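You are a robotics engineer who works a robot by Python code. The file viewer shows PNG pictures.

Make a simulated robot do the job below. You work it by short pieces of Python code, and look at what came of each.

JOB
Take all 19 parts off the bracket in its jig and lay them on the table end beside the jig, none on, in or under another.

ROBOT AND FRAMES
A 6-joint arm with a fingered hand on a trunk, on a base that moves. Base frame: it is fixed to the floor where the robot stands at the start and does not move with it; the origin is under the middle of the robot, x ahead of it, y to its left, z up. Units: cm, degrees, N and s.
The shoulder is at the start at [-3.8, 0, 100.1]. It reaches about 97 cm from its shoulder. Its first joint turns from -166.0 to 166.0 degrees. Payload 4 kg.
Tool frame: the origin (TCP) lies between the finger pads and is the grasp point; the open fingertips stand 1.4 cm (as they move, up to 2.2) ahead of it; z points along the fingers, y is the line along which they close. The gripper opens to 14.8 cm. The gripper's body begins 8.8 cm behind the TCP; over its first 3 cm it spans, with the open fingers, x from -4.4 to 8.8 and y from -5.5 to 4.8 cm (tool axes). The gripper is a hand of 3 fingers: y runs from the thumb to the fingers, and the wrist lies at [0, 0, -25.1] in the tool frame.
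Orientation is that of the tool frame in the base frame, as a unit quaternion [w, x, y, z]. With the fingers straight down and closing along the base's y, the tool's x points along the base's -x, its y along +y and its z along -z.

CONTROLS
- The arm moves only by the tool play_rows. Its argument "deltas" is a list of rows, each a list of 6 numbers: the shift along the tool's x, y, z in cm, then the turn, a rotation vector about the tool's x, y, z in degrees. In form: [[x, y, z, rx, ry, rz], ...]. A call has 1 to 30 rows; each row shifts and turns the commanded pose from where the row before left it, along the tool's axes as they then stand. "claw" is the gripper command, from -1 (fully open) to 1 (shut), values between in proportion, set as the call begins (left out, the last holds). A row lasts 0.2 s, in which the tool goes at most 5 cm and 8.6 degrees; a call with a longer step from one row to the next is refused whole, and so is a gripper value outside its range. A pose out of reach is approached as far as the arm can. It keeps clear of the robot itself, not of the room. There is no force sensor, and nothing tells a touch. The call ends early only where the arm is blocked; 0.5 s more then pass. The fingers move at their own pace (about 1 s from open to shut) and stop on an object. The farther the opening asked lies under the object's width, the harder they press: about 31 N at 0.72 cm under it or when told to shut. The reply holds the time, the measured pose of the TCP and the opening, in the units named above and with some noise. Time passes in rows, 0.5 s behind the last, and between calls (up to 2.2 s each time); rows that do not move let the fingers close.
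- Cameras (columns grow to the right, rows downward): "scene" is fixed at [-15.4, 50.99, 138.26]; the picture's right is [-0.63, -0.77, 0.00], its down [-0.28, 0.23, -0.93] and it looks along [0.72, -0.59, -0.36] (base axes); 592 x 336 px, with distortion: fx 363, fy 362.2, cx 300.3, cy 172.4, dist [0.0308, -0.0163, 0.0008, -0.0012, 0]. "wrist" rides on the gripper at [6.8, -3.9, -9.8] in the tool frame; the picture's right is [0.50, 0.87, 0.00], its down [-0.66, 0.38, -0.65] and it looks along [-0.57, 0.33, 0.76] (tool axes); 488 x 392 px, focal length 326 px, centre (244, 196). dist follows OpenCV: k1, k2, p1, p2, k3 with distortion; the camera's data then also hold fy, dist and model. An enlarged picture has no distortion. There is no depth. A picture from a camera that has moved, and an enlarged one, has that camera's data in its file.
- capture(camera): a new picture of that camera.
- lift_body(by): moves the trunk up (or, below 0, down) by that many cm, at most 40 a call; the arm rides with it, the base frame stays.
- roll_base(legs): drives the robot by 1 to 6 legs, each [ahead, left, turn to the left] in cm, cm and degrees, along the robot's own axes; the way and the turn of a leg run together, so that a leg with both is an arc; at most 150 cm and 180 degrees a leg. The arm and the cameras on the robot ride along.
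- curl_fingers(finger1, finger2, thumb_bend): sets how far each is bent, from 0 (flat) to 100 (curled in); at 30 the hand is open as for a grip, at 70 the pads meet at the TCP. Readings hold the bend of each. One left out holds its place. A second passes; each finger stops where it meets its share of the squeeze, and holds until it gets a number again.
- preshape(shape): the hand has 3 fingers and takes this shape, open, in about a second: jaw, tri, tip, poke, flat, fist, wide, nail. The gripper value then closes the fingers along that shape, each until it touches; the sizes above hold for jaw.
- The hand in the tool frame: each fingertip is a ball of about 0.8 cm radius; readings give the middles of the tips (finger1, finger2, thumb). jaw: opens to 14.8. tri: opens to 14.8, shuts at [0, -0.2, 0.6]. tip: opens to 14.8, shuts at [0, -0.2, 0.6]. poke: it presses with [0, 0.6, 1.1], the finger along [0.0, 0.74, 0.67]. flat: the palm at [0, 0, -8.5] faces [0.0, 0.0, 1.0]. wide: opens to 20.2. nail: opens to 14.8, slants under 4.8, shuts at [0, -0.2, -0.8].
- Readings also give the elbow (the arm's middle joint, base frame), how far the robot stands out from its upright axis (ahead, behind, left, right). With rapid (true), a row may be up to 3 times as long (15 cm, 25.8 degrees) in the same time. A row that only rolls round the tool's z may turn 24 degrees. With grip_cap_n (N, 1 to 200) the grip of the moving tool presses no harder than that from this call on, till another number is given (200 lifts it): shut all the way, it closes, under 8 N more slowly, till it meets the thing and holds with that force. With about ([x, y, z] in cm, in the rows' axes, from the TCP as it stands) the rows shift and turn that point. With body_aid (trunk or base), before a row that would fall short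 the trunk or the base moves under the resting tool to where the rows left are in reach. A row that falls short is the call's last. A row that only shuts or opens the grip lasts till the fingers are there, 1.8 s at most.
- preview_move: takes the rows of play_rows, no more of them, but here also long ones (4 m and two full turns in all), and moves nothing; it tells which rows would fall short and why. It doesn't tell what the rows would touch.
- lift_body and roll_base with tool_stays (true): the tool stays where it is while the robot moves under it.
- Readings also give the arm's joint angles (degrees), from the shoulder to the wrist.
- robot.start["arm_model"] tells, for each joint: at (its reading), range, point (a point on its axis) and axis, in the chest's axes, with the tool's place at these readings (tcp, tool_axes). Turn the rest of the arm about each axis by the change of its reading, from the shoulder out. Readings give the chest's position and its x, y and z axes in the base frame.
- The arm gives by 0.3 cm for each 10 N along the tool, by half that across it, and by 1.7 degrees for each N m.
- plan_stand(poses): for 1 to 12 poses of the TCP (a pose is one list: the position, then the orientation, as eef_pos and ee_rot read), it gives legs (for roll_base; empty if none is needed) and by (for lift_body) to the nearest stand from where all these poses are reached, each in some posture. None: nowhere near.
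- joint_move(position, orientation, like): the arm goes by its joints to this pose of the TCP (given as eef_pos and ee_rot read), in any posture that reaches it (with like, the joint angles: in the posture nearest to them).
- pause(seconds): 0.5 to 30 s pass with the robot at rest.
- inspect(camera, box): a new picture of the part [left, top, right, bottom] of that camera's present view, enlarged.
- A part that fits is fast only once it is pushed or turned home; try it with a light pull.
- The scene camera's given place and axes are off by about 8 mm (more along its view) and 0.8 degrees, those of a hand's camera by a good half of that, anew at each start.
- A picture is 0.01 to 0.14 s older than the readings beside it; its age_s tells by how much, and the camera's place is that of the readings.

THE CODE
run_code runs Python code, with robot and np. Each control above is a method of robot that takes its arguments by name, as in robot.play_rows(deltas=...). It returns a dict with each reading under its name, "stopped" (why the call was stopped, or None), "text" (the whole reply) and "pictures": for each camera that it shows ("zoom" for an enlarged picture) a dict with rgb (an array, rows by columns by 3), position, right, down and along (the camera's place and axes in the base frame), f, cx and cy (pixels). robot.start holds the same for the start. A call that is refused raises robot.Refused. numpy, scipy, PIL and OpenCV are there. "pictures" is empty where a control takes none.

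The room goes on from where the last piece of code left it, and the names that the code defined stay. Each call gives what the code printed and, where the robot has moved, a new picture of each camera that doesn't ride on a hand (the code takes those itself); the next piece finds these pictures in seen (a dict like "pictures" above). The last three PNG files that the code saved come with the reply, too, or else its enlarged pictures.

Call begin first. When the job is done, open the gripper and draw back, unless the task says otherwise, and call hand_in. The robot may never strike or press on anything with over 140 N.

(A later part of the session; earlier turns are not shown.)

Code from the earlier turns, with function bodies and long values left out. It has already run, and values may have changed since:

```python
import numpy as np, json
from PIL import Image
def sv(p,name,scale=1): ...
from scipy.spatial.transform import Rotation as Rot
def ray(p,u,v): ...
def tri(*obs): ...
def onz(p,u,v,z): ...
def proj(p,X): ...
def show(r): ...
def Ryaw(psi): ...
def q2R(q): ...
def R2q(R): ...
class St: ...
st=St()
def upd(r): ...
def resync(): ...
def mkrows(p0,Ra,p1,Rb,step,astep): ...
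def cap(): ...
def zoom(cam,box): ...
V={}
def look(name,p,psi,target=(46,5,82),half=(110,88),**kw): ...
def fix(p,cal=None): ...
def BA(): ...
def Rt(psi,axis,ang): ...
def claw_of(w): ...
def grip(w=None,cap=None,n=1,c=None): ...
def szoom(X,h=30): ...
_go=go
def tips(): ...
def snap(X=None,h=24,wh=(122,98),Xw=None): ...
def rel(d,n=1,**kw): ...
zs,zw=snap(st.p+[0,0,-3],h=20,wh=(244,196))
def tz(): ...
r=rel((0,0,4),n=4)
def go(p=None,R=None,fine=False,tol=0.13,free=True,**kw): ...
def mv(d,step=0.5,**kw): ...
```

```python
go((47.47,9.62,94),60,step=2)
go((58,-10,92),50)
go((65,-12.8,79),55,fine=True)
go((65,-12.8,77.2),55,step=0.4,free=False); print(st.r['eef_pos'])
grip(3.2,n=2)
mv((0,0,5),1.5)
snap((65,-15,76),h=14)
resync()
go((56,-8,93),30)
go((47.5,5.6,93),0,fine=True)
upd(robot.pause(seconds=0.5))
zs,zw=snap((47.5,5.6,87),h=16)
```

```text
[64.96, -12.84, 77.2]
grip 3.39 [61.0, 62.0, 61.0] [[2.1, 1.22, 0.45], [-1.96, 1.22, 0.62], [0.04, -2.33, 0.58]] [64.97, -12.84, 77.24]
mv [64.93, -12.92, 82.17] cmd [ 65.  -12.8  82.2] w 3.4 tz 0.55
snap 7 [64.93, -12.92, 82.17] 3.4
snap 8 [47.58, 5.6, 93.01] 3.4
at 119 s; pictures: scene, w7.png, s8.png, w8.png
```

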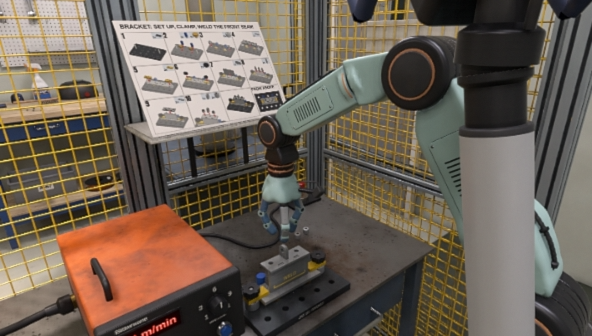

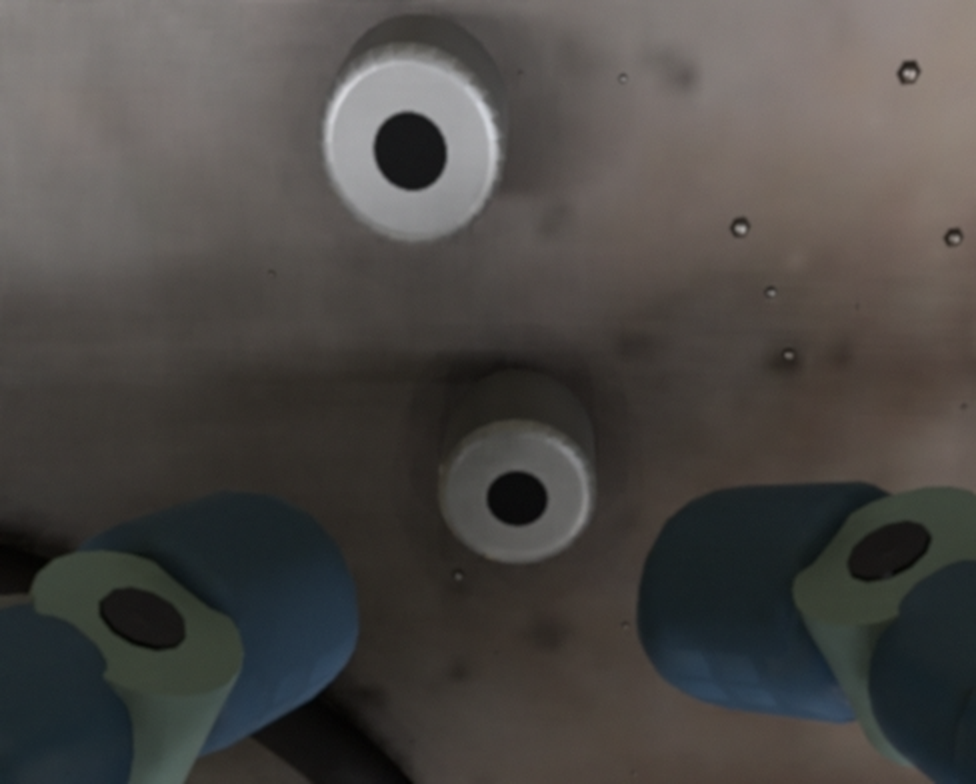

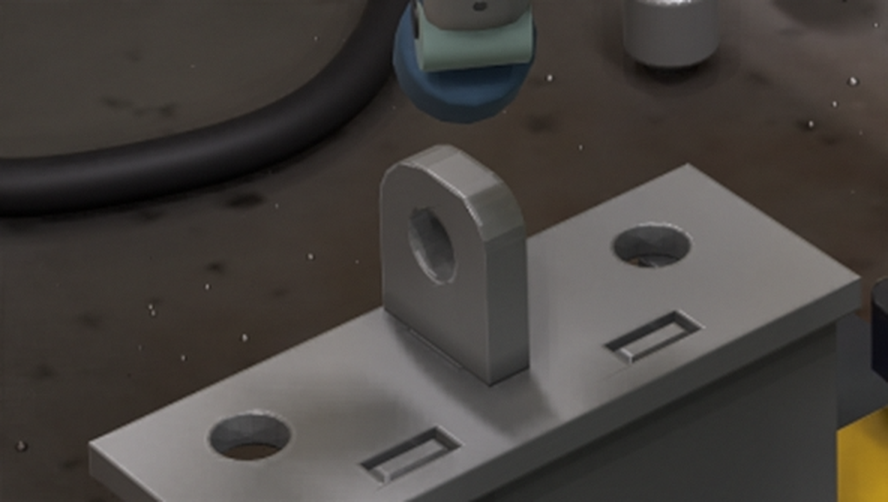

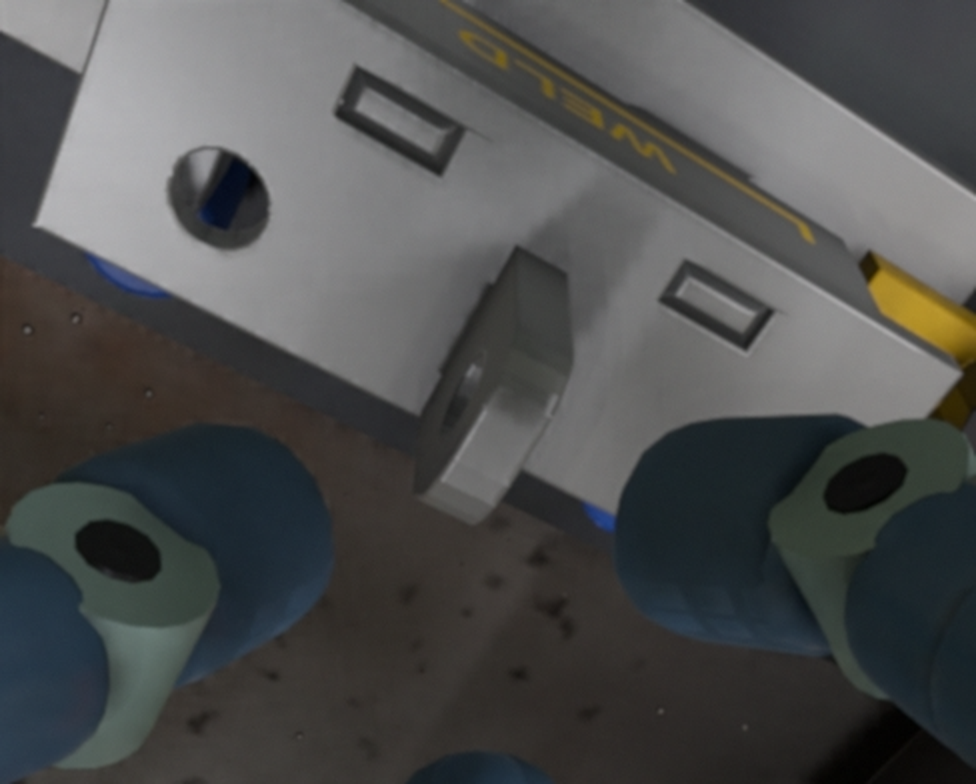

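```python
def T(zs,a,zw,b): return tri((fix(zs),a[0]/1.5,a[1]/1.5),(fix(zw),b[0]/2,b[1]/2))
def OS(zs,a,z): return onz(fix(zs),a[0]/1.5,a[1]/1.5,z)
def OW(zw,b,z): return onz(fix(zw),b[0]/2,b[1]/2,z)
def onplane(p,u,v,ax,val):
    o,d=ray(p,u,v); return (o+d*(val-o[ax])/d[ax]).round(2)
print(T(zs,(529,367),zw,(517,246)),T(zs,(490,385),zw,(566,274)))
print(T(zs,(860,278),zw,(517,246)))
print('rear', OS(zs,(384,307),85.66), OS(zs,(490,385),85.66),OS(zs,(529,367),85.66))
print('holes',T(zs,(652,245),zw,(219,197)), OW(zw,(36,225),85.66),OW(zw,(963,372),85.66))
for a in [(412,162),(450,186),(432,245),(486,245),(381,195)]: print(a,onplane(fix(zs),a[0]/1.5,a[1]/1.5,1,6.0))
```

```text
(array([46.07,  5.19, 85.66]), [0.01, 0.01]) (array([46.08,  5.95, 85.66]), [0.01, 0.01])
(array([43.14,  3.32, 89.06]), [2.05, 2.05])
rear [48.87  5.97 85.66] [46.09  5.96 85.66] [46.08  5.2  85.66]
holes (array([47.46,  1.56, 85.63]), [0.04, 0.04]) [48.93 -0.41 85.66] [44.5  11.55 85.66]
(412, 162) [47.92  6.   88.84]
(450, 186) [46.93  6.   88.89]
(432, 245) [47.46  6.   87.55]
(486, 245) [46.03  6.   88.28]
(381, 195) [48.79  6.   87.8 ]
at 119 s; pictures: none, as the robot has not moved
```

```python
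grip(2.6)
go((47.47,6.05,90.5),0,fine=True,step=1.5)
print(tips())
go((47.47,6.05,88.15),0,fine=True,step=0.8)
print(tips())
grip(c=1,cap=12,n=2)
print(tips())
snap((47.47,5.6,87.5),h=16)
```

```text
grip 2.55 [63.0, 63.0, 63.0] [[1.8, 1.1, 0.65], [-1.69, 1.05, 0.58], [-0.01, -2.15, 0.61]] [47.58, 5.6, 93.01]
[[45.71  7.18 89.83]
 [49.31  7.18 89.91]
 [47.53  3.94 89.89]]
[[45.59  7.16 87.52]
 [49.19  7.15 87.57]
 [47.4   3.91 87.55]]
grip 0.86 [70.0, 70.0, 67.0] [[0.69, 0.5, 0.54], [-0.7, 0.63, 0.4], [-0.06, -1.36, 0.58]] [47.39, 6.04, 88.14]
[[46.7   6.54 87.6 ]
 [48.09  6.67 87.74]
 [47.45  4.68 87.56]]
snap 9 [47.39, 6.04, 88.14] 0.86
at 125 s; pictures: scene, s9.png, w9.png
```

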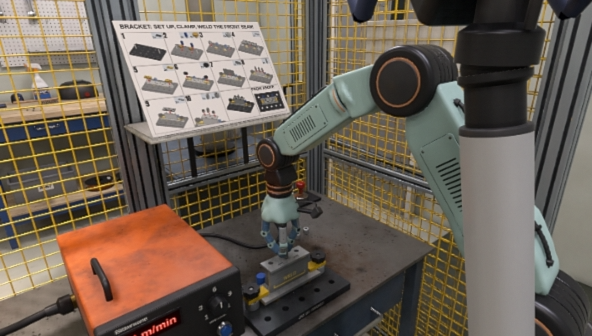

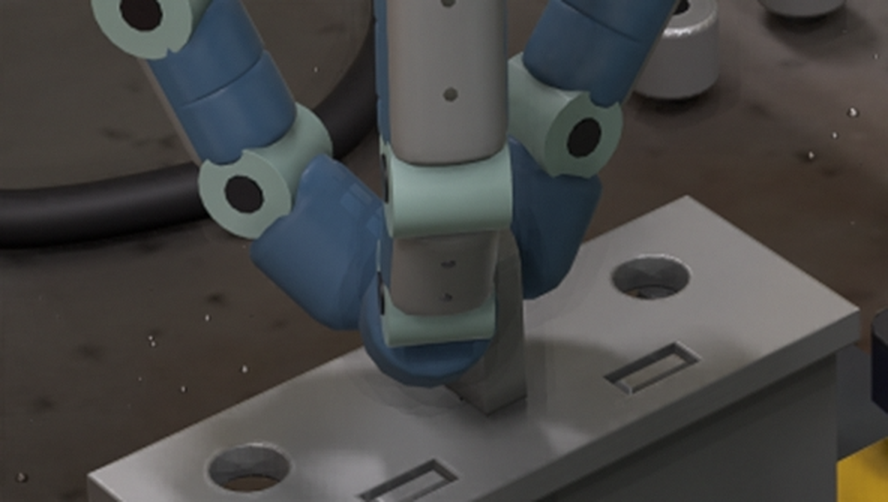

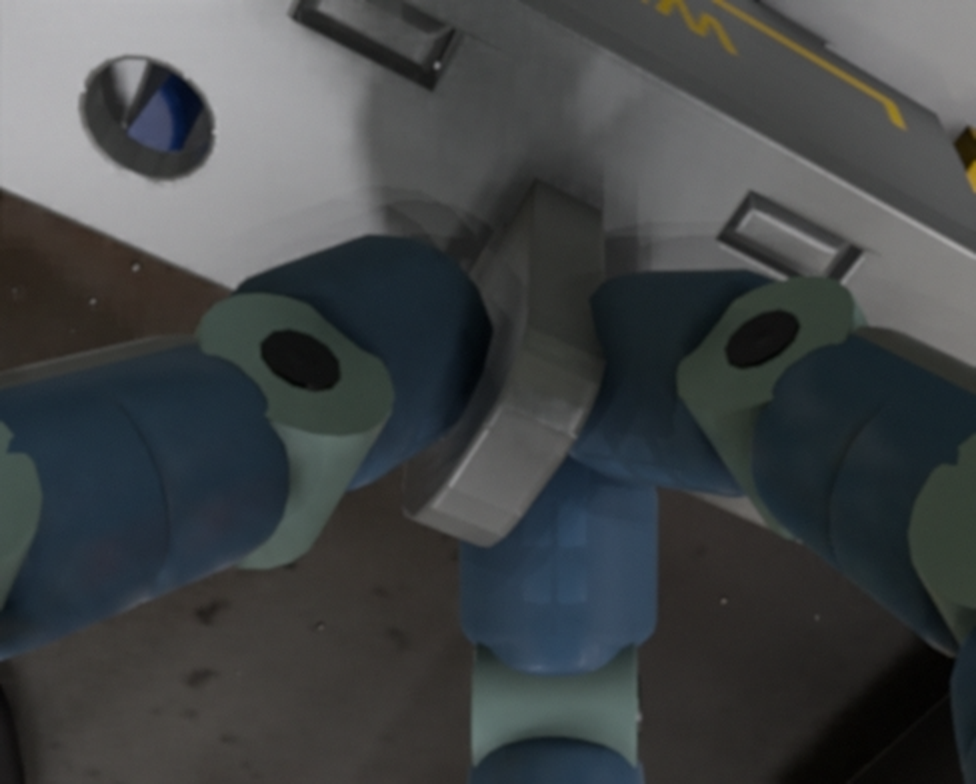

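```python
mv((0,0,0.6),0.2); mv((0,0,1.6),0.4)
snap((47.47,5.6,87.5),h=16)
def prev(p,R):
    rows=mkrows(st.p,st.R,np.array(p,float),R,15,20); r=robot.preview_move(deltas=rows); print(r['text'][:600])
prev((68.5,-35.5,77.3),Rt(0,(1,0,0),-45))
```

```text
mv [47.33, 6.13, 88.82] cmd [47.47  6.05 88.75] w 0.86 tz 0.48
mv [47.29, 6.16, 90.39] cmd [47.47  6.05 90.35] w 0.86 tz 0.48
snap 10 [47.29, 6.16, 90.39] 0.86
would fall short: row 4 (row 4: the arm is stretched; short by 3.2 cm and 3.0 degrees; the last pose is in reach with the trunk moved by -15.0 cm; with body_aid the robot looks for a place from which the rows are in reach)
fingertips at the last pose, as now bent (base frame): [[67.7, -35.5, 76.6], [68.9, -35.4, 76.7], [68.3, -36.9, 77.9]]
at 127 s; pictures: scene, s10.png, w10.png
```

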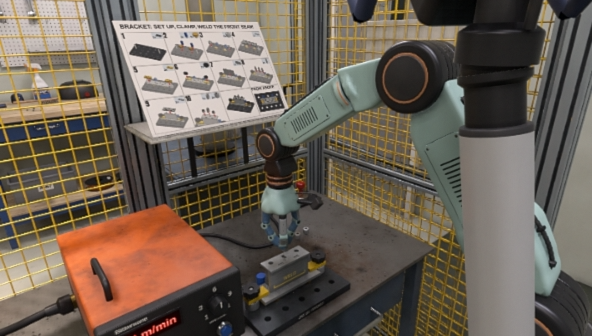

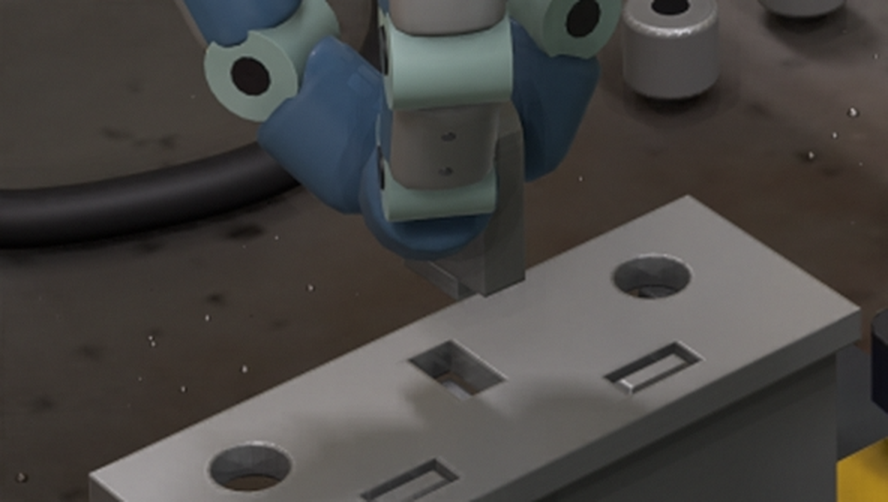

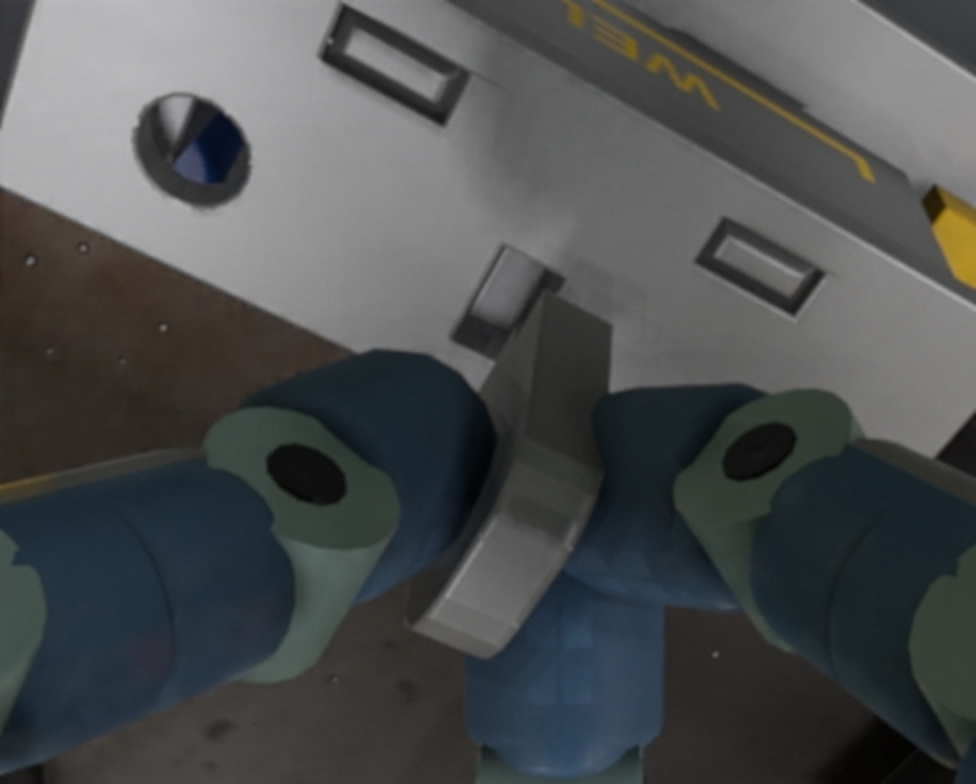

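```python
go((47.47,6,95),0,step=2)
go((50,-20,95),0)
r=upd(robot.lift_body(by=-14,tool_stays=True)); print(r['text'])
resync()
prev((68.5,-35.5,77.3),Rt(0,(1,0,0),-45))
prev((68,-28,77.3),Ryaw(-90))
prev((61,-38,77.3),Ryaw(-90))
prev((38,-12,77.3),Ryaw(0))
prev((46,16,80),Ryaw(0))
```

```text
t: 133.0
eef_pos: [49.81, -19.83, 95.17]
ee_rot: [0.001, 0.003, 1.0, 0.0]
gripper_width: 0.75
shape: jaw
bend: [71.0, 71.0, 67.0]
fingertips: [[0.58, 0.47, 0.49], [-0.54, 0.46, 0.38], [-0.06, -1.36, 0.58]]
joint angles: [25.8, 13.6, 0.0, 65.1, 6.2, 88.5, -114.9]
elbow: [18.35, -5.52, 117.57]
trunk travel left (down, up): [-1.0, 30.7]
robot x, y, heading: [-0.21, -0.47, 0.1]
stands out: [55.0, 30.8, 35.8, 26.0]
chest position: [-4.29, -0.02, 86.44]
chest axes: [[0.9699, 0.0, -0.2434], [0.0, 1.0, 0.0], [0.2434, 0.0, 0.9699]]
would fall short: row 3 (row 3: the arm is stretched; short by 0.5 cm and 1.0 degrees; no clear posture reaches the last pose from here; it does with the base 10.0 cm ahead and 0.0 to the left; it does with the tool turned by [0.0, -11.0, 11.0] degrees about the base axes; with body_aid the robot looks for a place from which the rows are in reach)
fingertips at the last pose, as now bent (base frame): [[68.0, -35.5, 76.6], [69.2, -35.5, 76.7], [68.6, -36.9, 77.9]]
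would fall short: row 4, 5 (row 4: the arm is stretched; short by 2.2 cm and 7.0 degrees; no clear posture reaches the last pose from here; it does with the base 10.0 cm ahead and 0.0 to the left and the trunk moved by 30.0; it does with the tool turned by [0.0, -30.0, 0.0] degrees about the base axes; with body_aid the robot looks for a place from which the rows are in reach)
fingertips at the last pose, as now bent (base frame): [[68.5, -27.4, 76.8], [68.5, -28.6, 76.9], [66.6, -28.0, 76.7]]
would fall short: row 5 (row 5: the arm is stretched; short by 4.8 cm and 15.0 degrees; no clear posture reaches the last pose from here; it does with the base 10.0 cm ahead and 0.0 to the left; it does with the tool turned by [0.0, -30.0, 0.0] degrees about the base axes; with body_aid the robot looks for a place from which the rows are in reach)
fingertips at the last pose, as now bent (base frame): [[61.6, -37.5, 76.8], [61.6, -38.7, 76.9], [59.7, -38.1, 76.7]]
every row is in reach
fingertips at the last pose, as now bent (base frame): [[37.4, -11.6, 76.8], [38.6, -11.6, 76.9], [38.0, -13.5, 76.7]]
every row is in reach
fingertips at the last pose, as now bent (base frame): [[45.3, 16.4, 79.5], [46.5, 16.4, 79.6], [45.9, 14.5, 79.4]]
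at 133 s; pictures: scene
```

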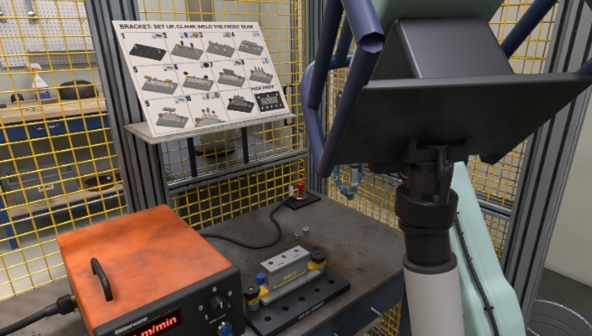

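```python
r=upd(robot.lift_body(by=14,tool_stays=True)); print(r['eef_pos'],r['chest position'],r['fingertips'])
resync()
def Rlay(psi,th): # tilt the hand toward the two-finger side
    return Ryaw(psi)@Rot.from_euler('x',th,degrees=True).as_matrix()
print((Rlay(0,45)@np.array([0,0,-1])).round(2))
prev((67,-35,77.3),Rlay(20,45))
upd(robot.pause(seconds=0.5))
snap(h=14)
```

```text
[49.9, -19.99, 95.11] [-6.74, -0.05, 100.56] [[0.58, 0.47, 0.49], [-0.54, 0.46, 0.38], [-0.06, -1.36, 0.58]]
[0.   0.71 0.71]
every row is in reach
fingertips at the last pose, as now bent (base frame): [[66.4, -35.1, 76.7], [67.5, -34.6, 76.7], [67.5, -36.2, 77.9]]
snap 11 [49.85, -19.97, 95.08] 0.75
at 136 s; pictures: scene, s11.png, w11.png
```

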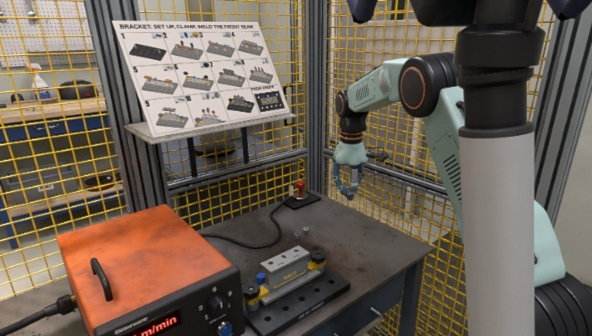

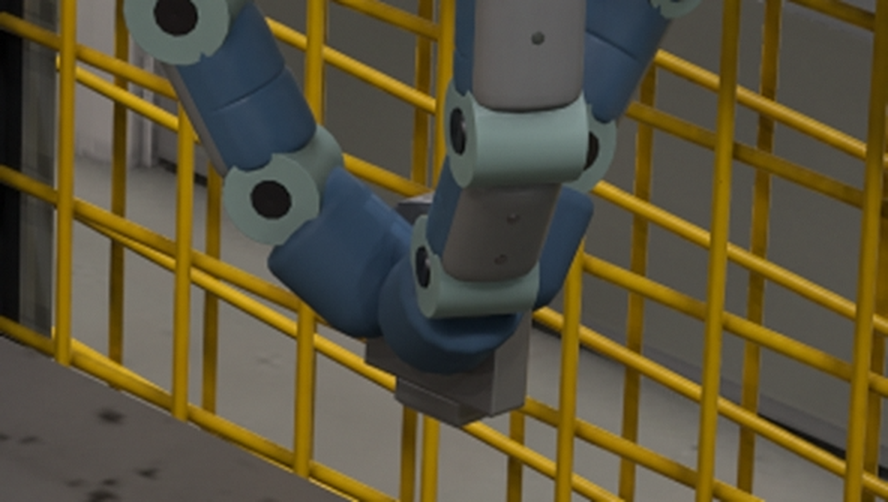

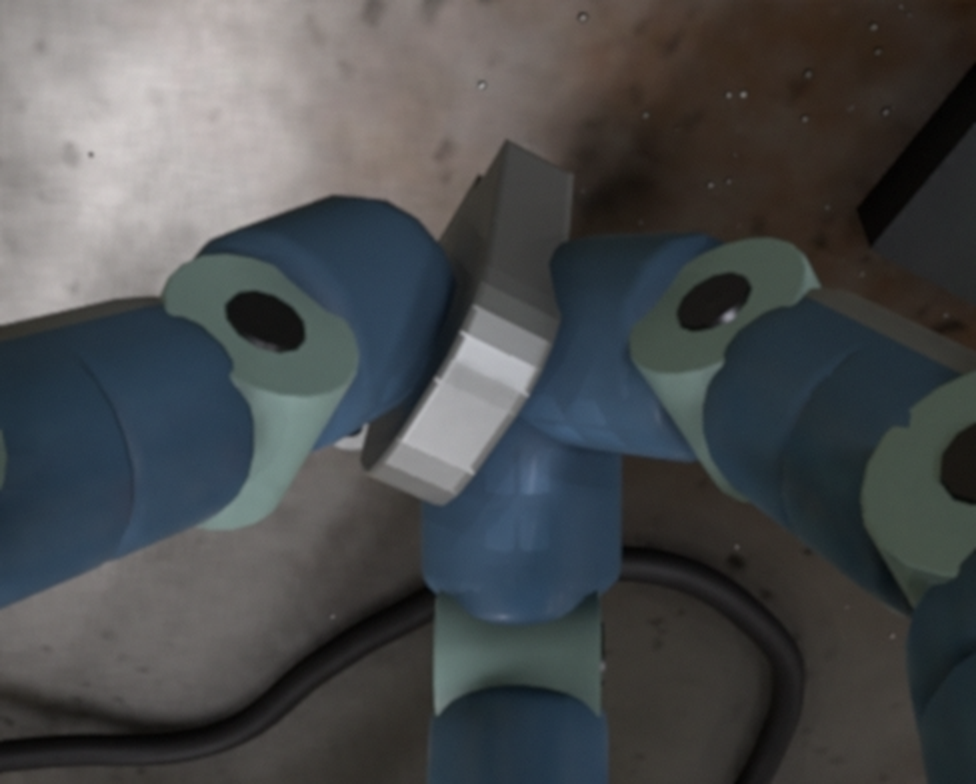

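```python
TZ=75.05
Rl=Rlay(20,45); ct=np.array([0,-0.05,2.95]); C=np.array([67.5,-37,TZ])
go((55,-25,90),Rl)
p=C-Rl@ct; print(p)
go(p+[0,0,4],Rl,fine=True)
go(p+[0,0,0.8],Rl,fine=True,step=1)
mv((0,0,-0.75),0.3)
print(tips(),st.r['joint angles'])
snap(h=12)
```

```text
[ 66.77446571 -35.00661093  77.10060967]
mv [66.81, -35.01, 77.23] cmd [ 66.77 -35.01  77.15] w 0.76 tz 0.5
[[ 66.27 -35.22  76.55]
 [ 67.21 -34.79  76.57]
 [ 67.34 -36.28  77.77]] [16.0, 56.8, 0.0, 55.3, -53.2, 41.4, -88.3]
snap 12 [66.81, -35.01, 77.23] 0.76
at 143 s; pictures: scene, s12.png, w12.png
```

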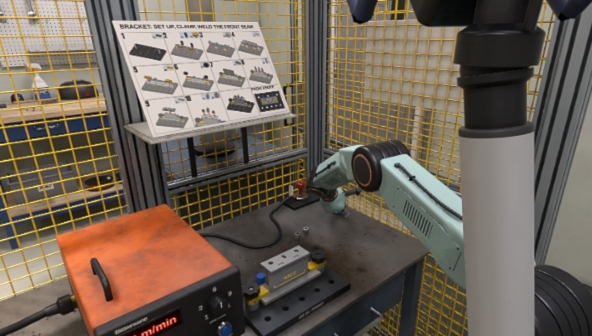

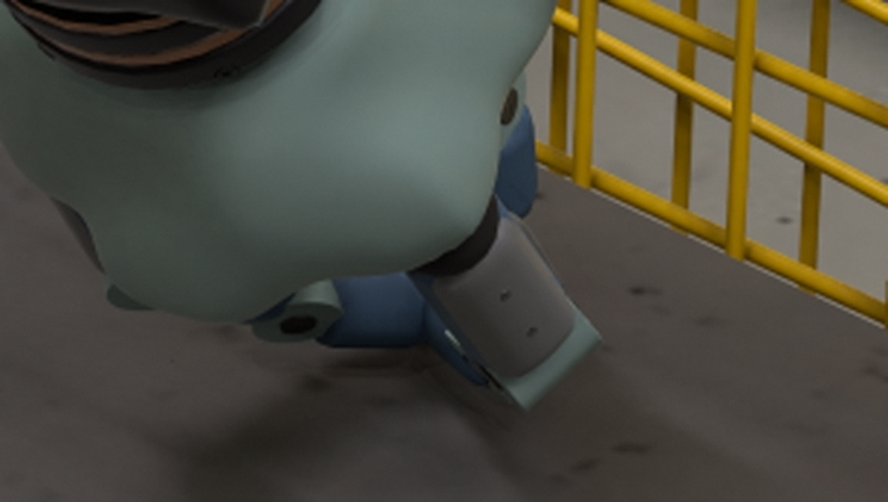

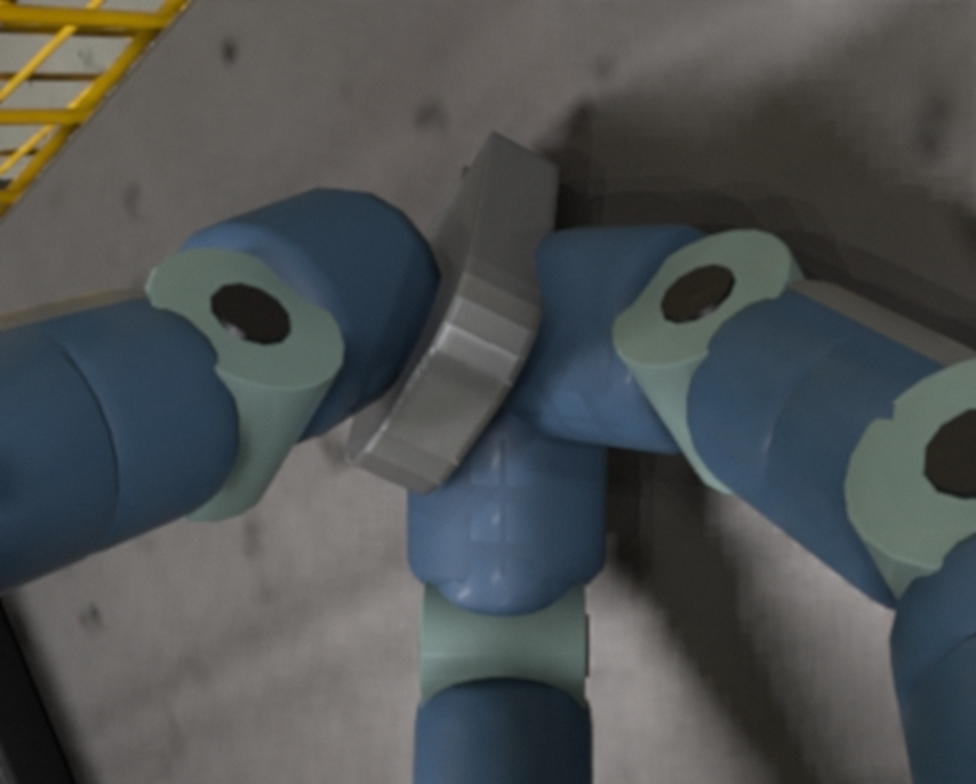

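```python
mv((0,0,-0.15),0.3)
r=upd(robot.curl_fingers(thumb_bend=58)); print(r['bend'],r['fingertips'])
w1=zoom('wrist',[122,70,366,266])
u=np.array([-np.sin(np.radians(20)),np.cos(np.radians(20)),0])
mv(u*1.2+[0,0,-0.3],0.2)
w2=zoom('wrist',[122,70,366,266])
mv(u*2.3,0.3)
w3=zoom('wrist',[122,70,366,266])
mv(u*1+[0,0,4],1.5)
w4=cap()
Image.fromarray(np.vstack([np.hstack([w1['rgb'],w2['rgb']]),np.hstack([w3['rgb'],w4['rgb']])])).save('lay1.png')
```

```text
mv [66.86, -34.96, 76.97] cmd [ 66.77 -35.01  77.  ] w 0.76 tz 0.5
[72.0, 73.0, 56.0] [[0.64, -0.16, 0.25], [-0.47, -0.21, 0.28], [0.0, -3.3, 0.57]]
mv [66.51, -33.86, 76.78] cmd [ 66.36 -33.88  76.7 ] w 1.6 tz 0.38
mv [65.71, -31.7, 76.8] cmd [ 65.58 -31.72  76.7 ] w 1.61 tz 0.35
mv [65.22, -30.76, 80.79] cmd [ 65.24 -30.78  80.7 ] w 1.61 tz 0.35
at 150 s; pictures: scene, lay1.png
```

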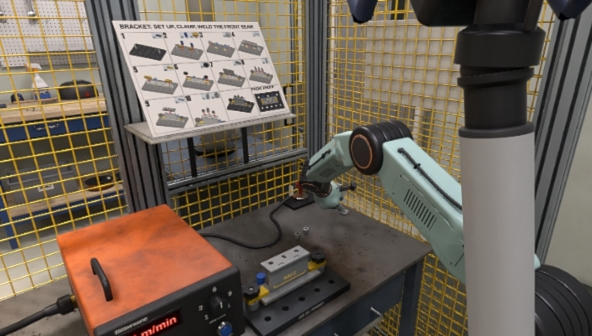

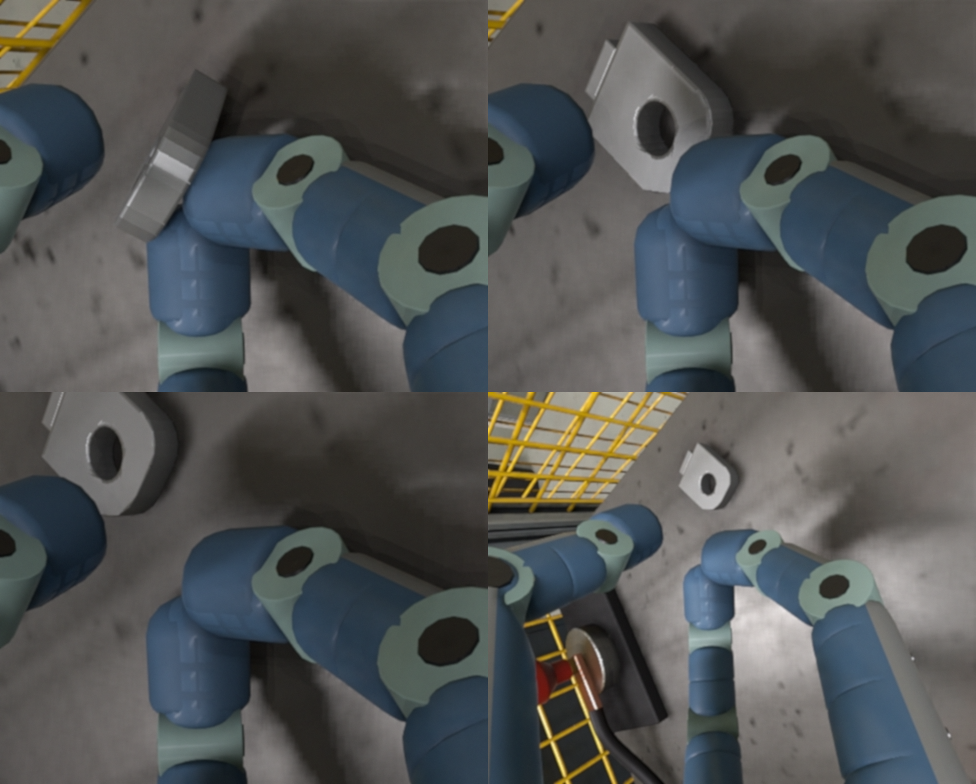

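```python
go((58,-24,90),Rlay(10,30))
grip(8.8)
go((50,-8,95),-30)
go((47.7,5.6,93),-90)
go((47.7,5.6,89),-90,fine=True,step=2)
print(tips())
go((47.7,5.6,86.05),-90,fine=True,step=0.8)
print(tips())
grip(c=1,cap=15,n=2)
print(tips())
snap((46.75,5.6,85.5),h=24,wh=(244,196))
```

```text
grip 8.7 [46.0, 47.0, 47.0] [[4.49, 2.55, 0.56], [-4.41, 2.54, 0.63], [-0.03, -5.15, 0.63]] [57.99, -24.0, 90.16]
[[50.23 10.03 88.48]
 [50.25  1.06 88.41]
 [42.54  5.49 88.34]]
[[50.23 10.12 85.49]
 [50.25  1.15 85.43]
 [42.54  5.58 85.37]]
grip 5.32 [58.0, 59.0, 55.0] [[2.43, 1.75, 0.34], [-2.32, 1.95, 0.4], [0.07, -3.61, 0.65]] [47.69, 5.62, 86.02]
[[49.43  8.06 85.7 ]
 [49.65  3.31 85.62]
 [44.08  5.68 85.35]]
snap 13 [47.69, 5.62, 86.02] 5.32
at 161 s; pictures: scene, s13.png, w13.png
```

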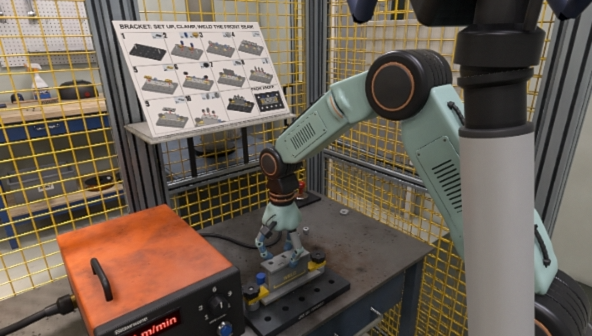

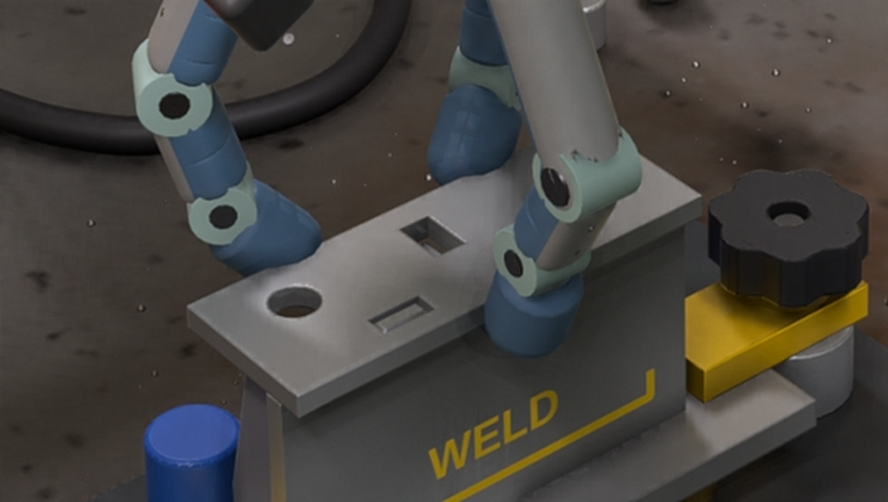

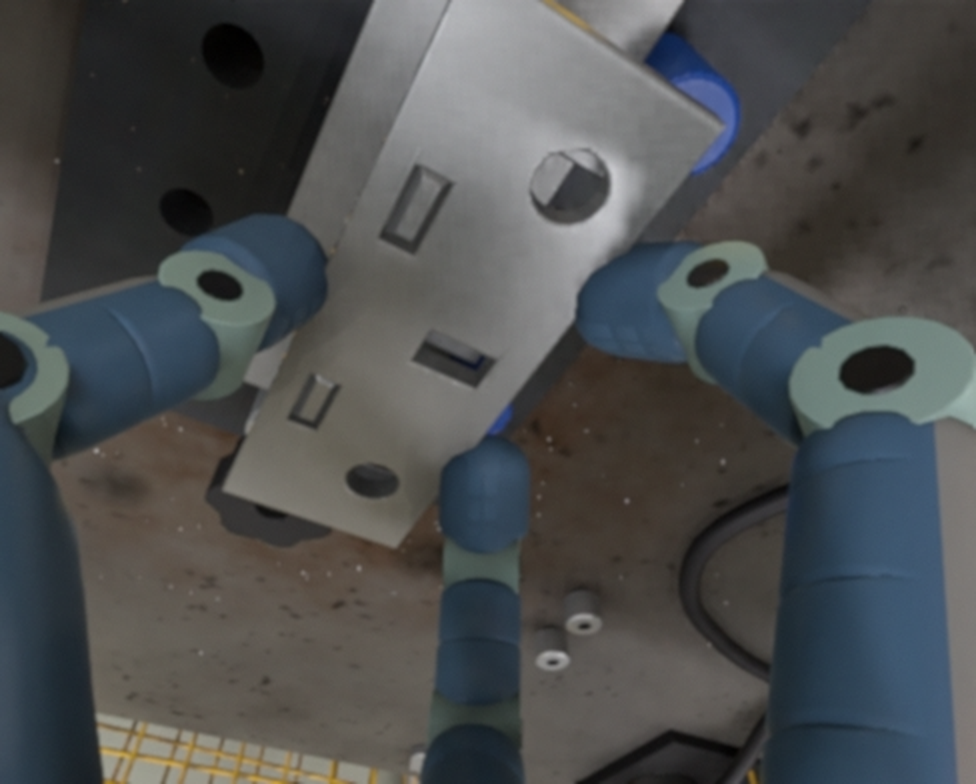

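```python
grip(8.0,n=2)
go((47.7,5.6,85.72),-90,fine=True,step=0.8)
grip(c=1,cap=15,n=2)
print(tips()); zg=st.r['eef_pos'][2]
mv((0,0,0.5),0.15); print(tips())
mv((0,0,1.0),0.25); print(tips())
snap((46.75,5.6,85.5),h=24,wh=(244,196))
```

```text
grip 8.04 [48.0, 48.0, 48.0] [[4.13, 2.41, 0.63], [-4.09, 2.44, 0.56], [0.03, -4.91, 0.51]] [47.69, 5.63, 86.06]
grip 5.56 [61.0, 60.0, 53.0] [[2.09, 1.69, 0.29], [-2.2, 1.7, 0.32], [0.0, -3.64, 0.49]] [47.67, 5.57, 85.64]
[[49.36  7.67 85.37]
 [49.38  3.38 85.32]
 [44.03  5.56 85.13]]
mv [47.64, 5.51, 86.09] cmd [47.7   5.6  86.22] w 5.29 tz 0.47
[[49.19  7.65 85.7 ]
 [49.1   3.39 85.72]
 [43.77  5.49 85.44]]
mv [47.51, 5.53, 87.27] cmd [47.7   5.6  87.22] w 5.41 tz 0.47
[[49.06  7.68 86.87]
 [48.88  3.32 86.85]
 [43.49  5.56 86.66]]
snap 14 [47.51, 5.53, 87.27] 5.41
at 167 s; pictures: scene, s14.png, w14.png
```

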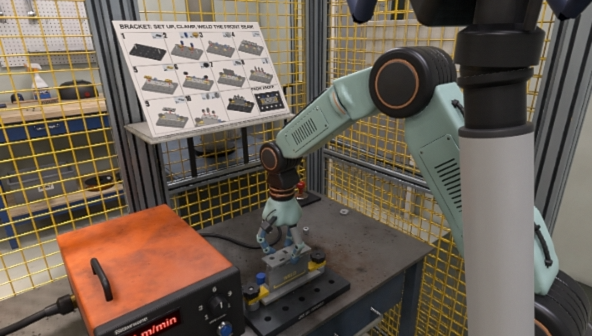

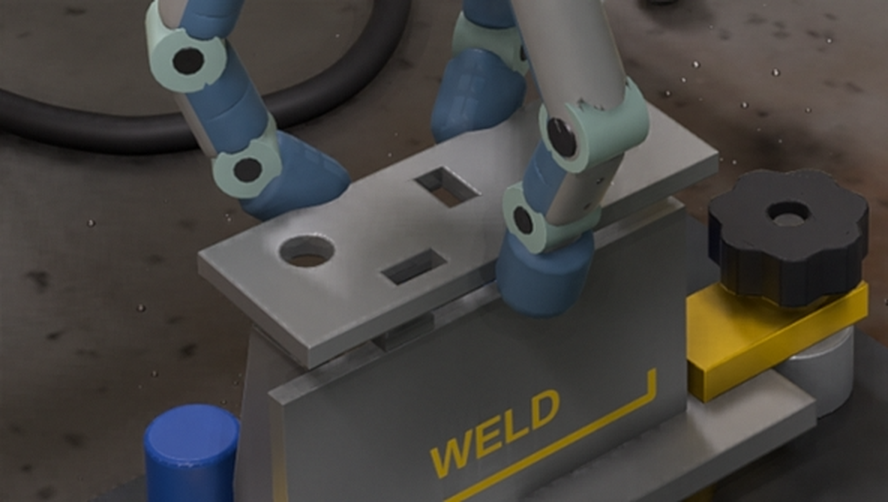

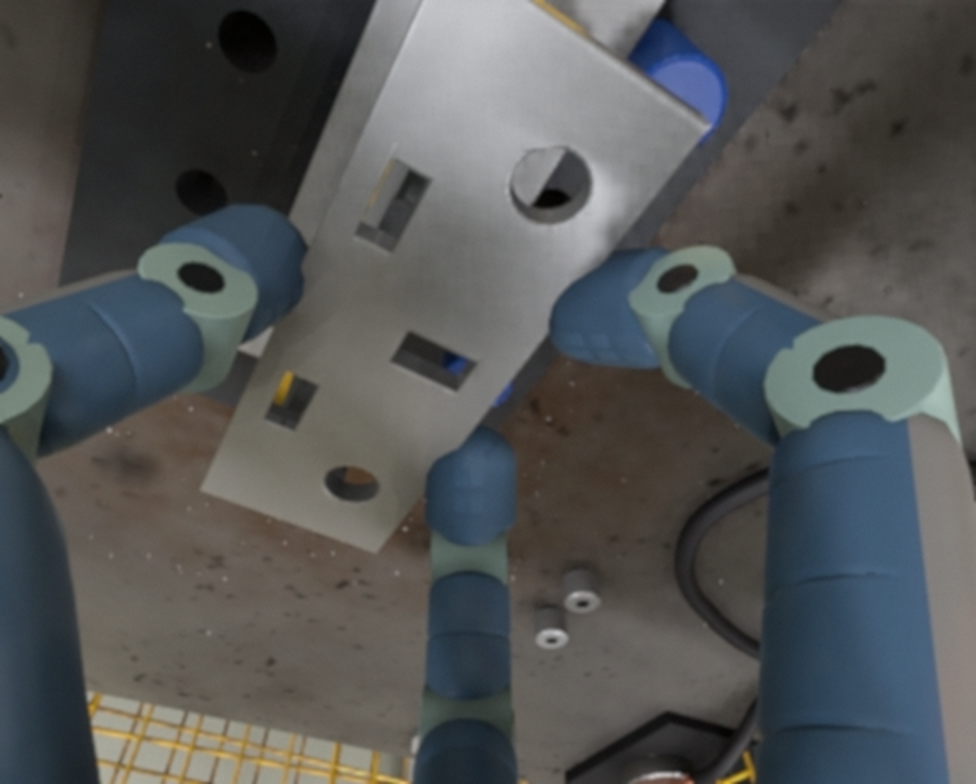

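```python
mv((0,0,3),1.0); print(st.r['fingertips'])
go((54,-14.7,89),-135,step=2.5,astep=6); print(st.r['fingertips'])
go((56.8,-14.7,80),-180,step=2,astep=6,fine=True); print(st.r['fingertips'])
zs,zw=snap((56.8,-13.4,77),h=20,wh=(244,196))
```

```text
mv [47.47, 5.61, 90.24] cmd [47.7   5.6  90.22] w 5.39 tz 0.47
[[2.14, 1.55, 0.41], [-2.22, 1.36, 0.42], [0.04, -4.02, 0.59]]
go [ 54.  -14.7  89. ] err [-0.21 -0.22 -0.18] [-0.  -0.3  0.2] w 5.33
[[2.14, 1.55, 0.41], [-2.4, 1.43, 0.38], [0.04, -4.02, 0.59]]
[[2.14, 1.55, 0.41], [-2.4, 1.43, 0.38], [0.04, -4.02, 0.59]]
snap 15 [56.75, -14.78, 80.01] 5.33
at 173 s; pictures: scene, s15.png, w15.png
```

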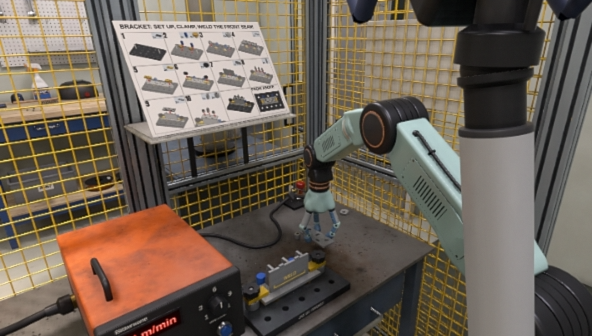

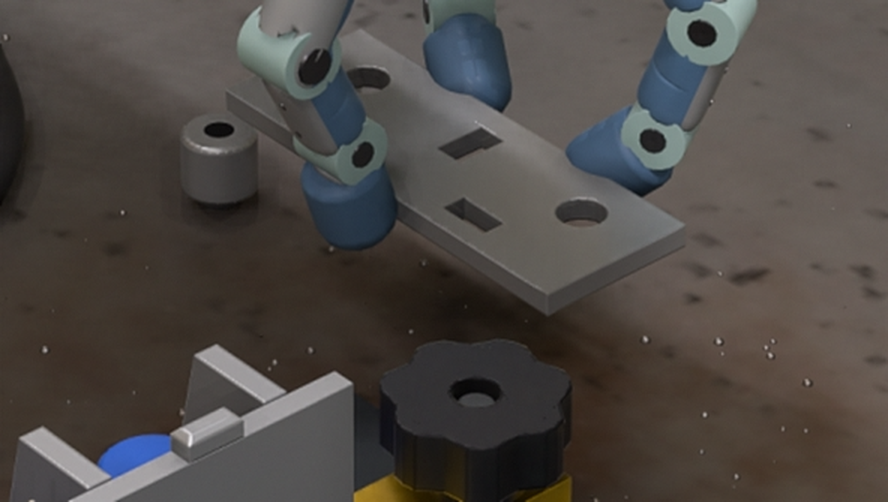

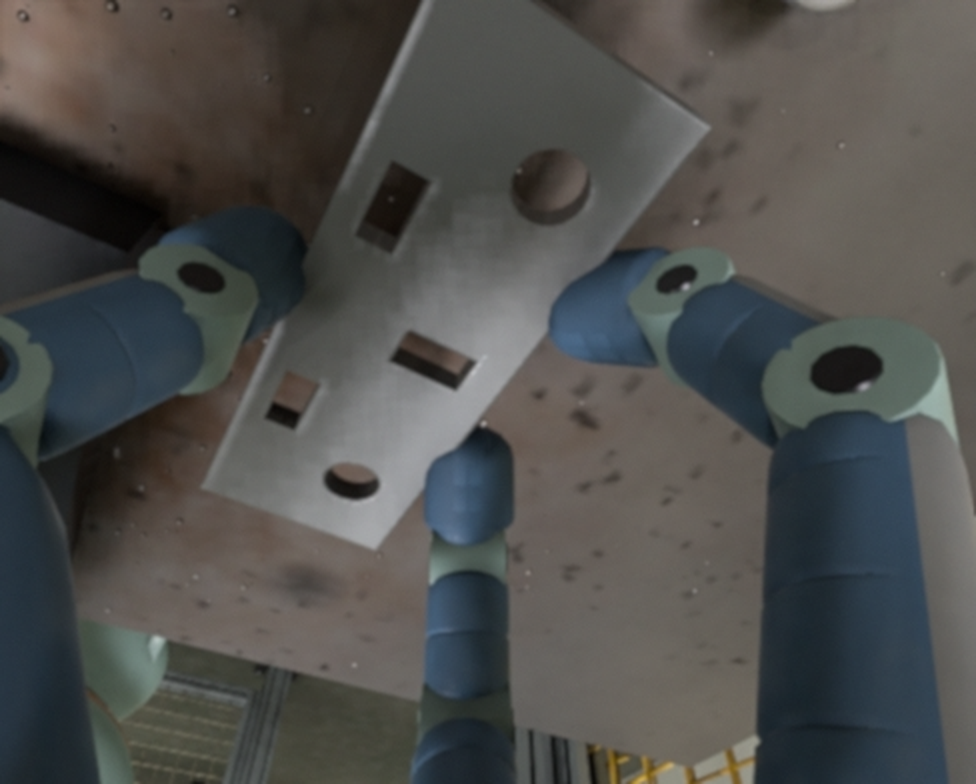

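```python
go((56.6,-14.7,77.2),-180,step=1,fine=True)
mv((0,0,-0.85),0.25)
grip(6.4,n=2); grip(7.4,n=1)
mv((0,0,5),1.5)
zs,zw=snap((56.8,-13.4,76),h=20,wh=(244,196))
go((54,-3,92),-200)
grip(12)
go((54,5.6,94),-210,fine=True); upd(robot.pause(seconds=0.5))
zr=cap(); sv(zr,'ribs.png',2); V['ribs']=zr
```

```text
mv [56.45, -14.74, 76.47] cmd [ 56.6  -14.7   76.35] w 5.33 tz 0.46
grip 6.33 [53.0, 53.0, 53.0] [[3.36, 1.95, 0.56], [-3.34, 1.95, 0.6], [0.01, -4.17, 0.55]] [56.4, -14.71, 76.55]
grip 7.64 [48.0, 50.0, 49.0] [[4.27, 2.46, 0.61], [-3.81, 2.2, 0.67], [-0.07, -4.5, 0.56]] [56.4, -14.74, 76.53]
mv [56.44, -14.67, 81.39] cmd [ 56.6  -14.7   81.35] w 7.52 tz 0.54
snap 16 [56.44, -14.67, 81.39] 7.52
grip 11.74 [38.0, 38.0, 39.0] [[5.92, 3.38, 0.55], [-5.93, 3.42, 0.57], [-0.09, -6.8, 0.6]] [53.87, -2.81, 91.98]
at 183 s; pictures: scene, s16.png, w16.png, ribs.png
```

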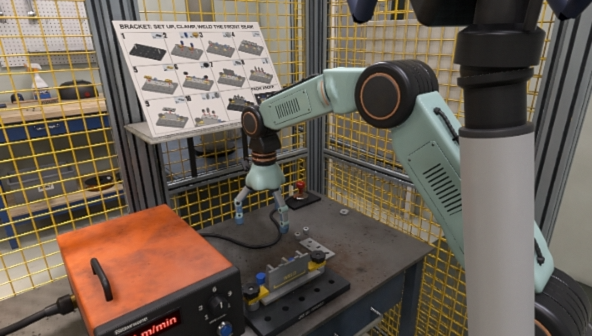

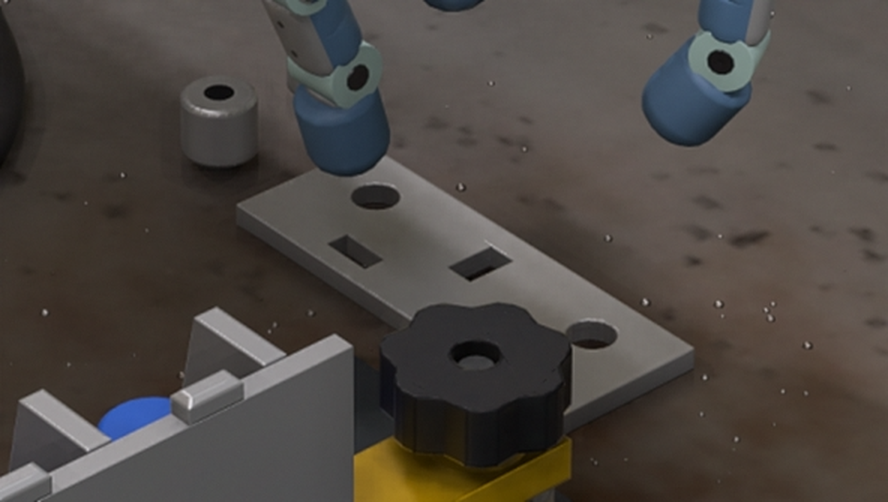

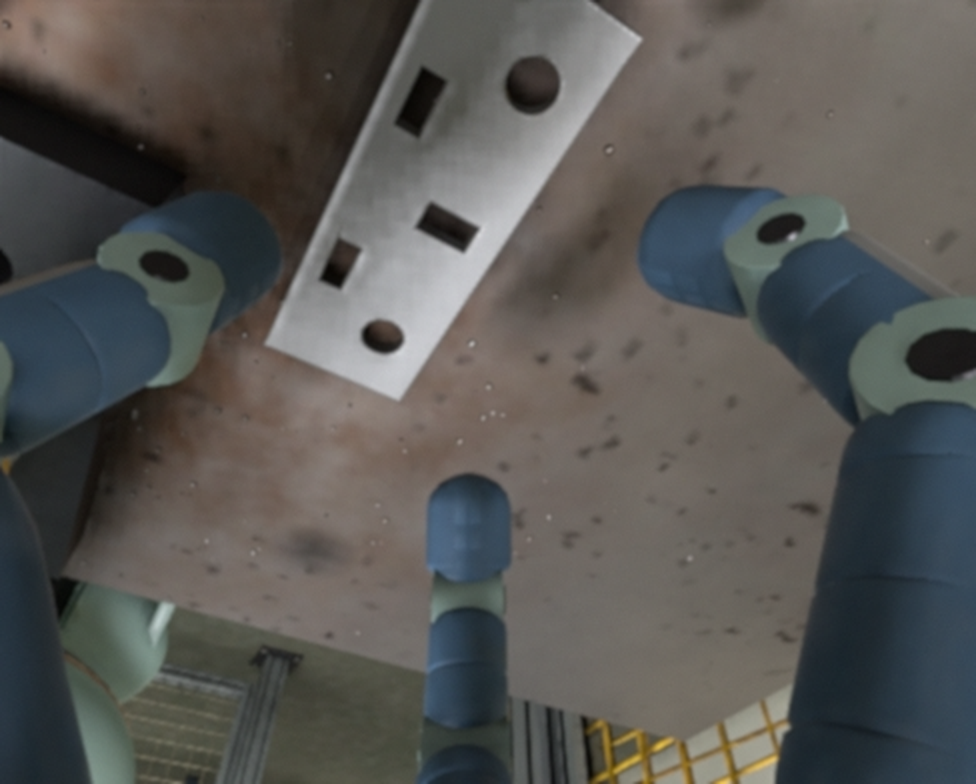

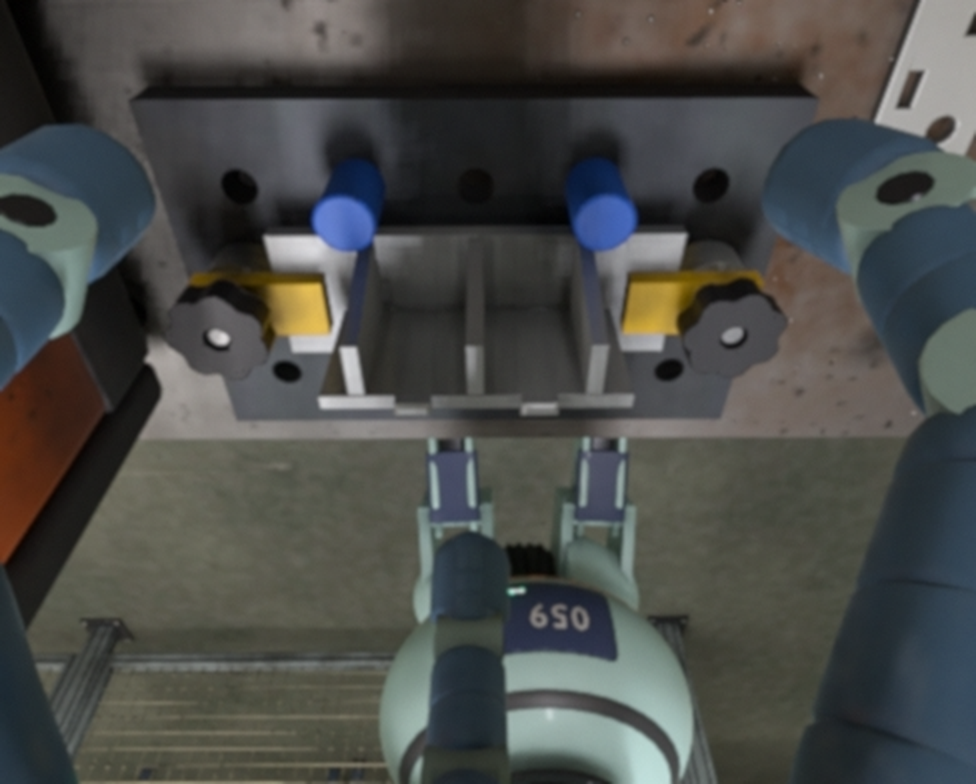

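```python
zw=zoom('wrist',[140,70,340,230]); sv(zw,'r1.png',2); V['r1']=zw
zs=szoom((47,5.6,82.5),20); sv(zs,'r2.png',1.5); V['r2']=zs
```

```text
at 183 s; pictures: r1.png, r2.png
```

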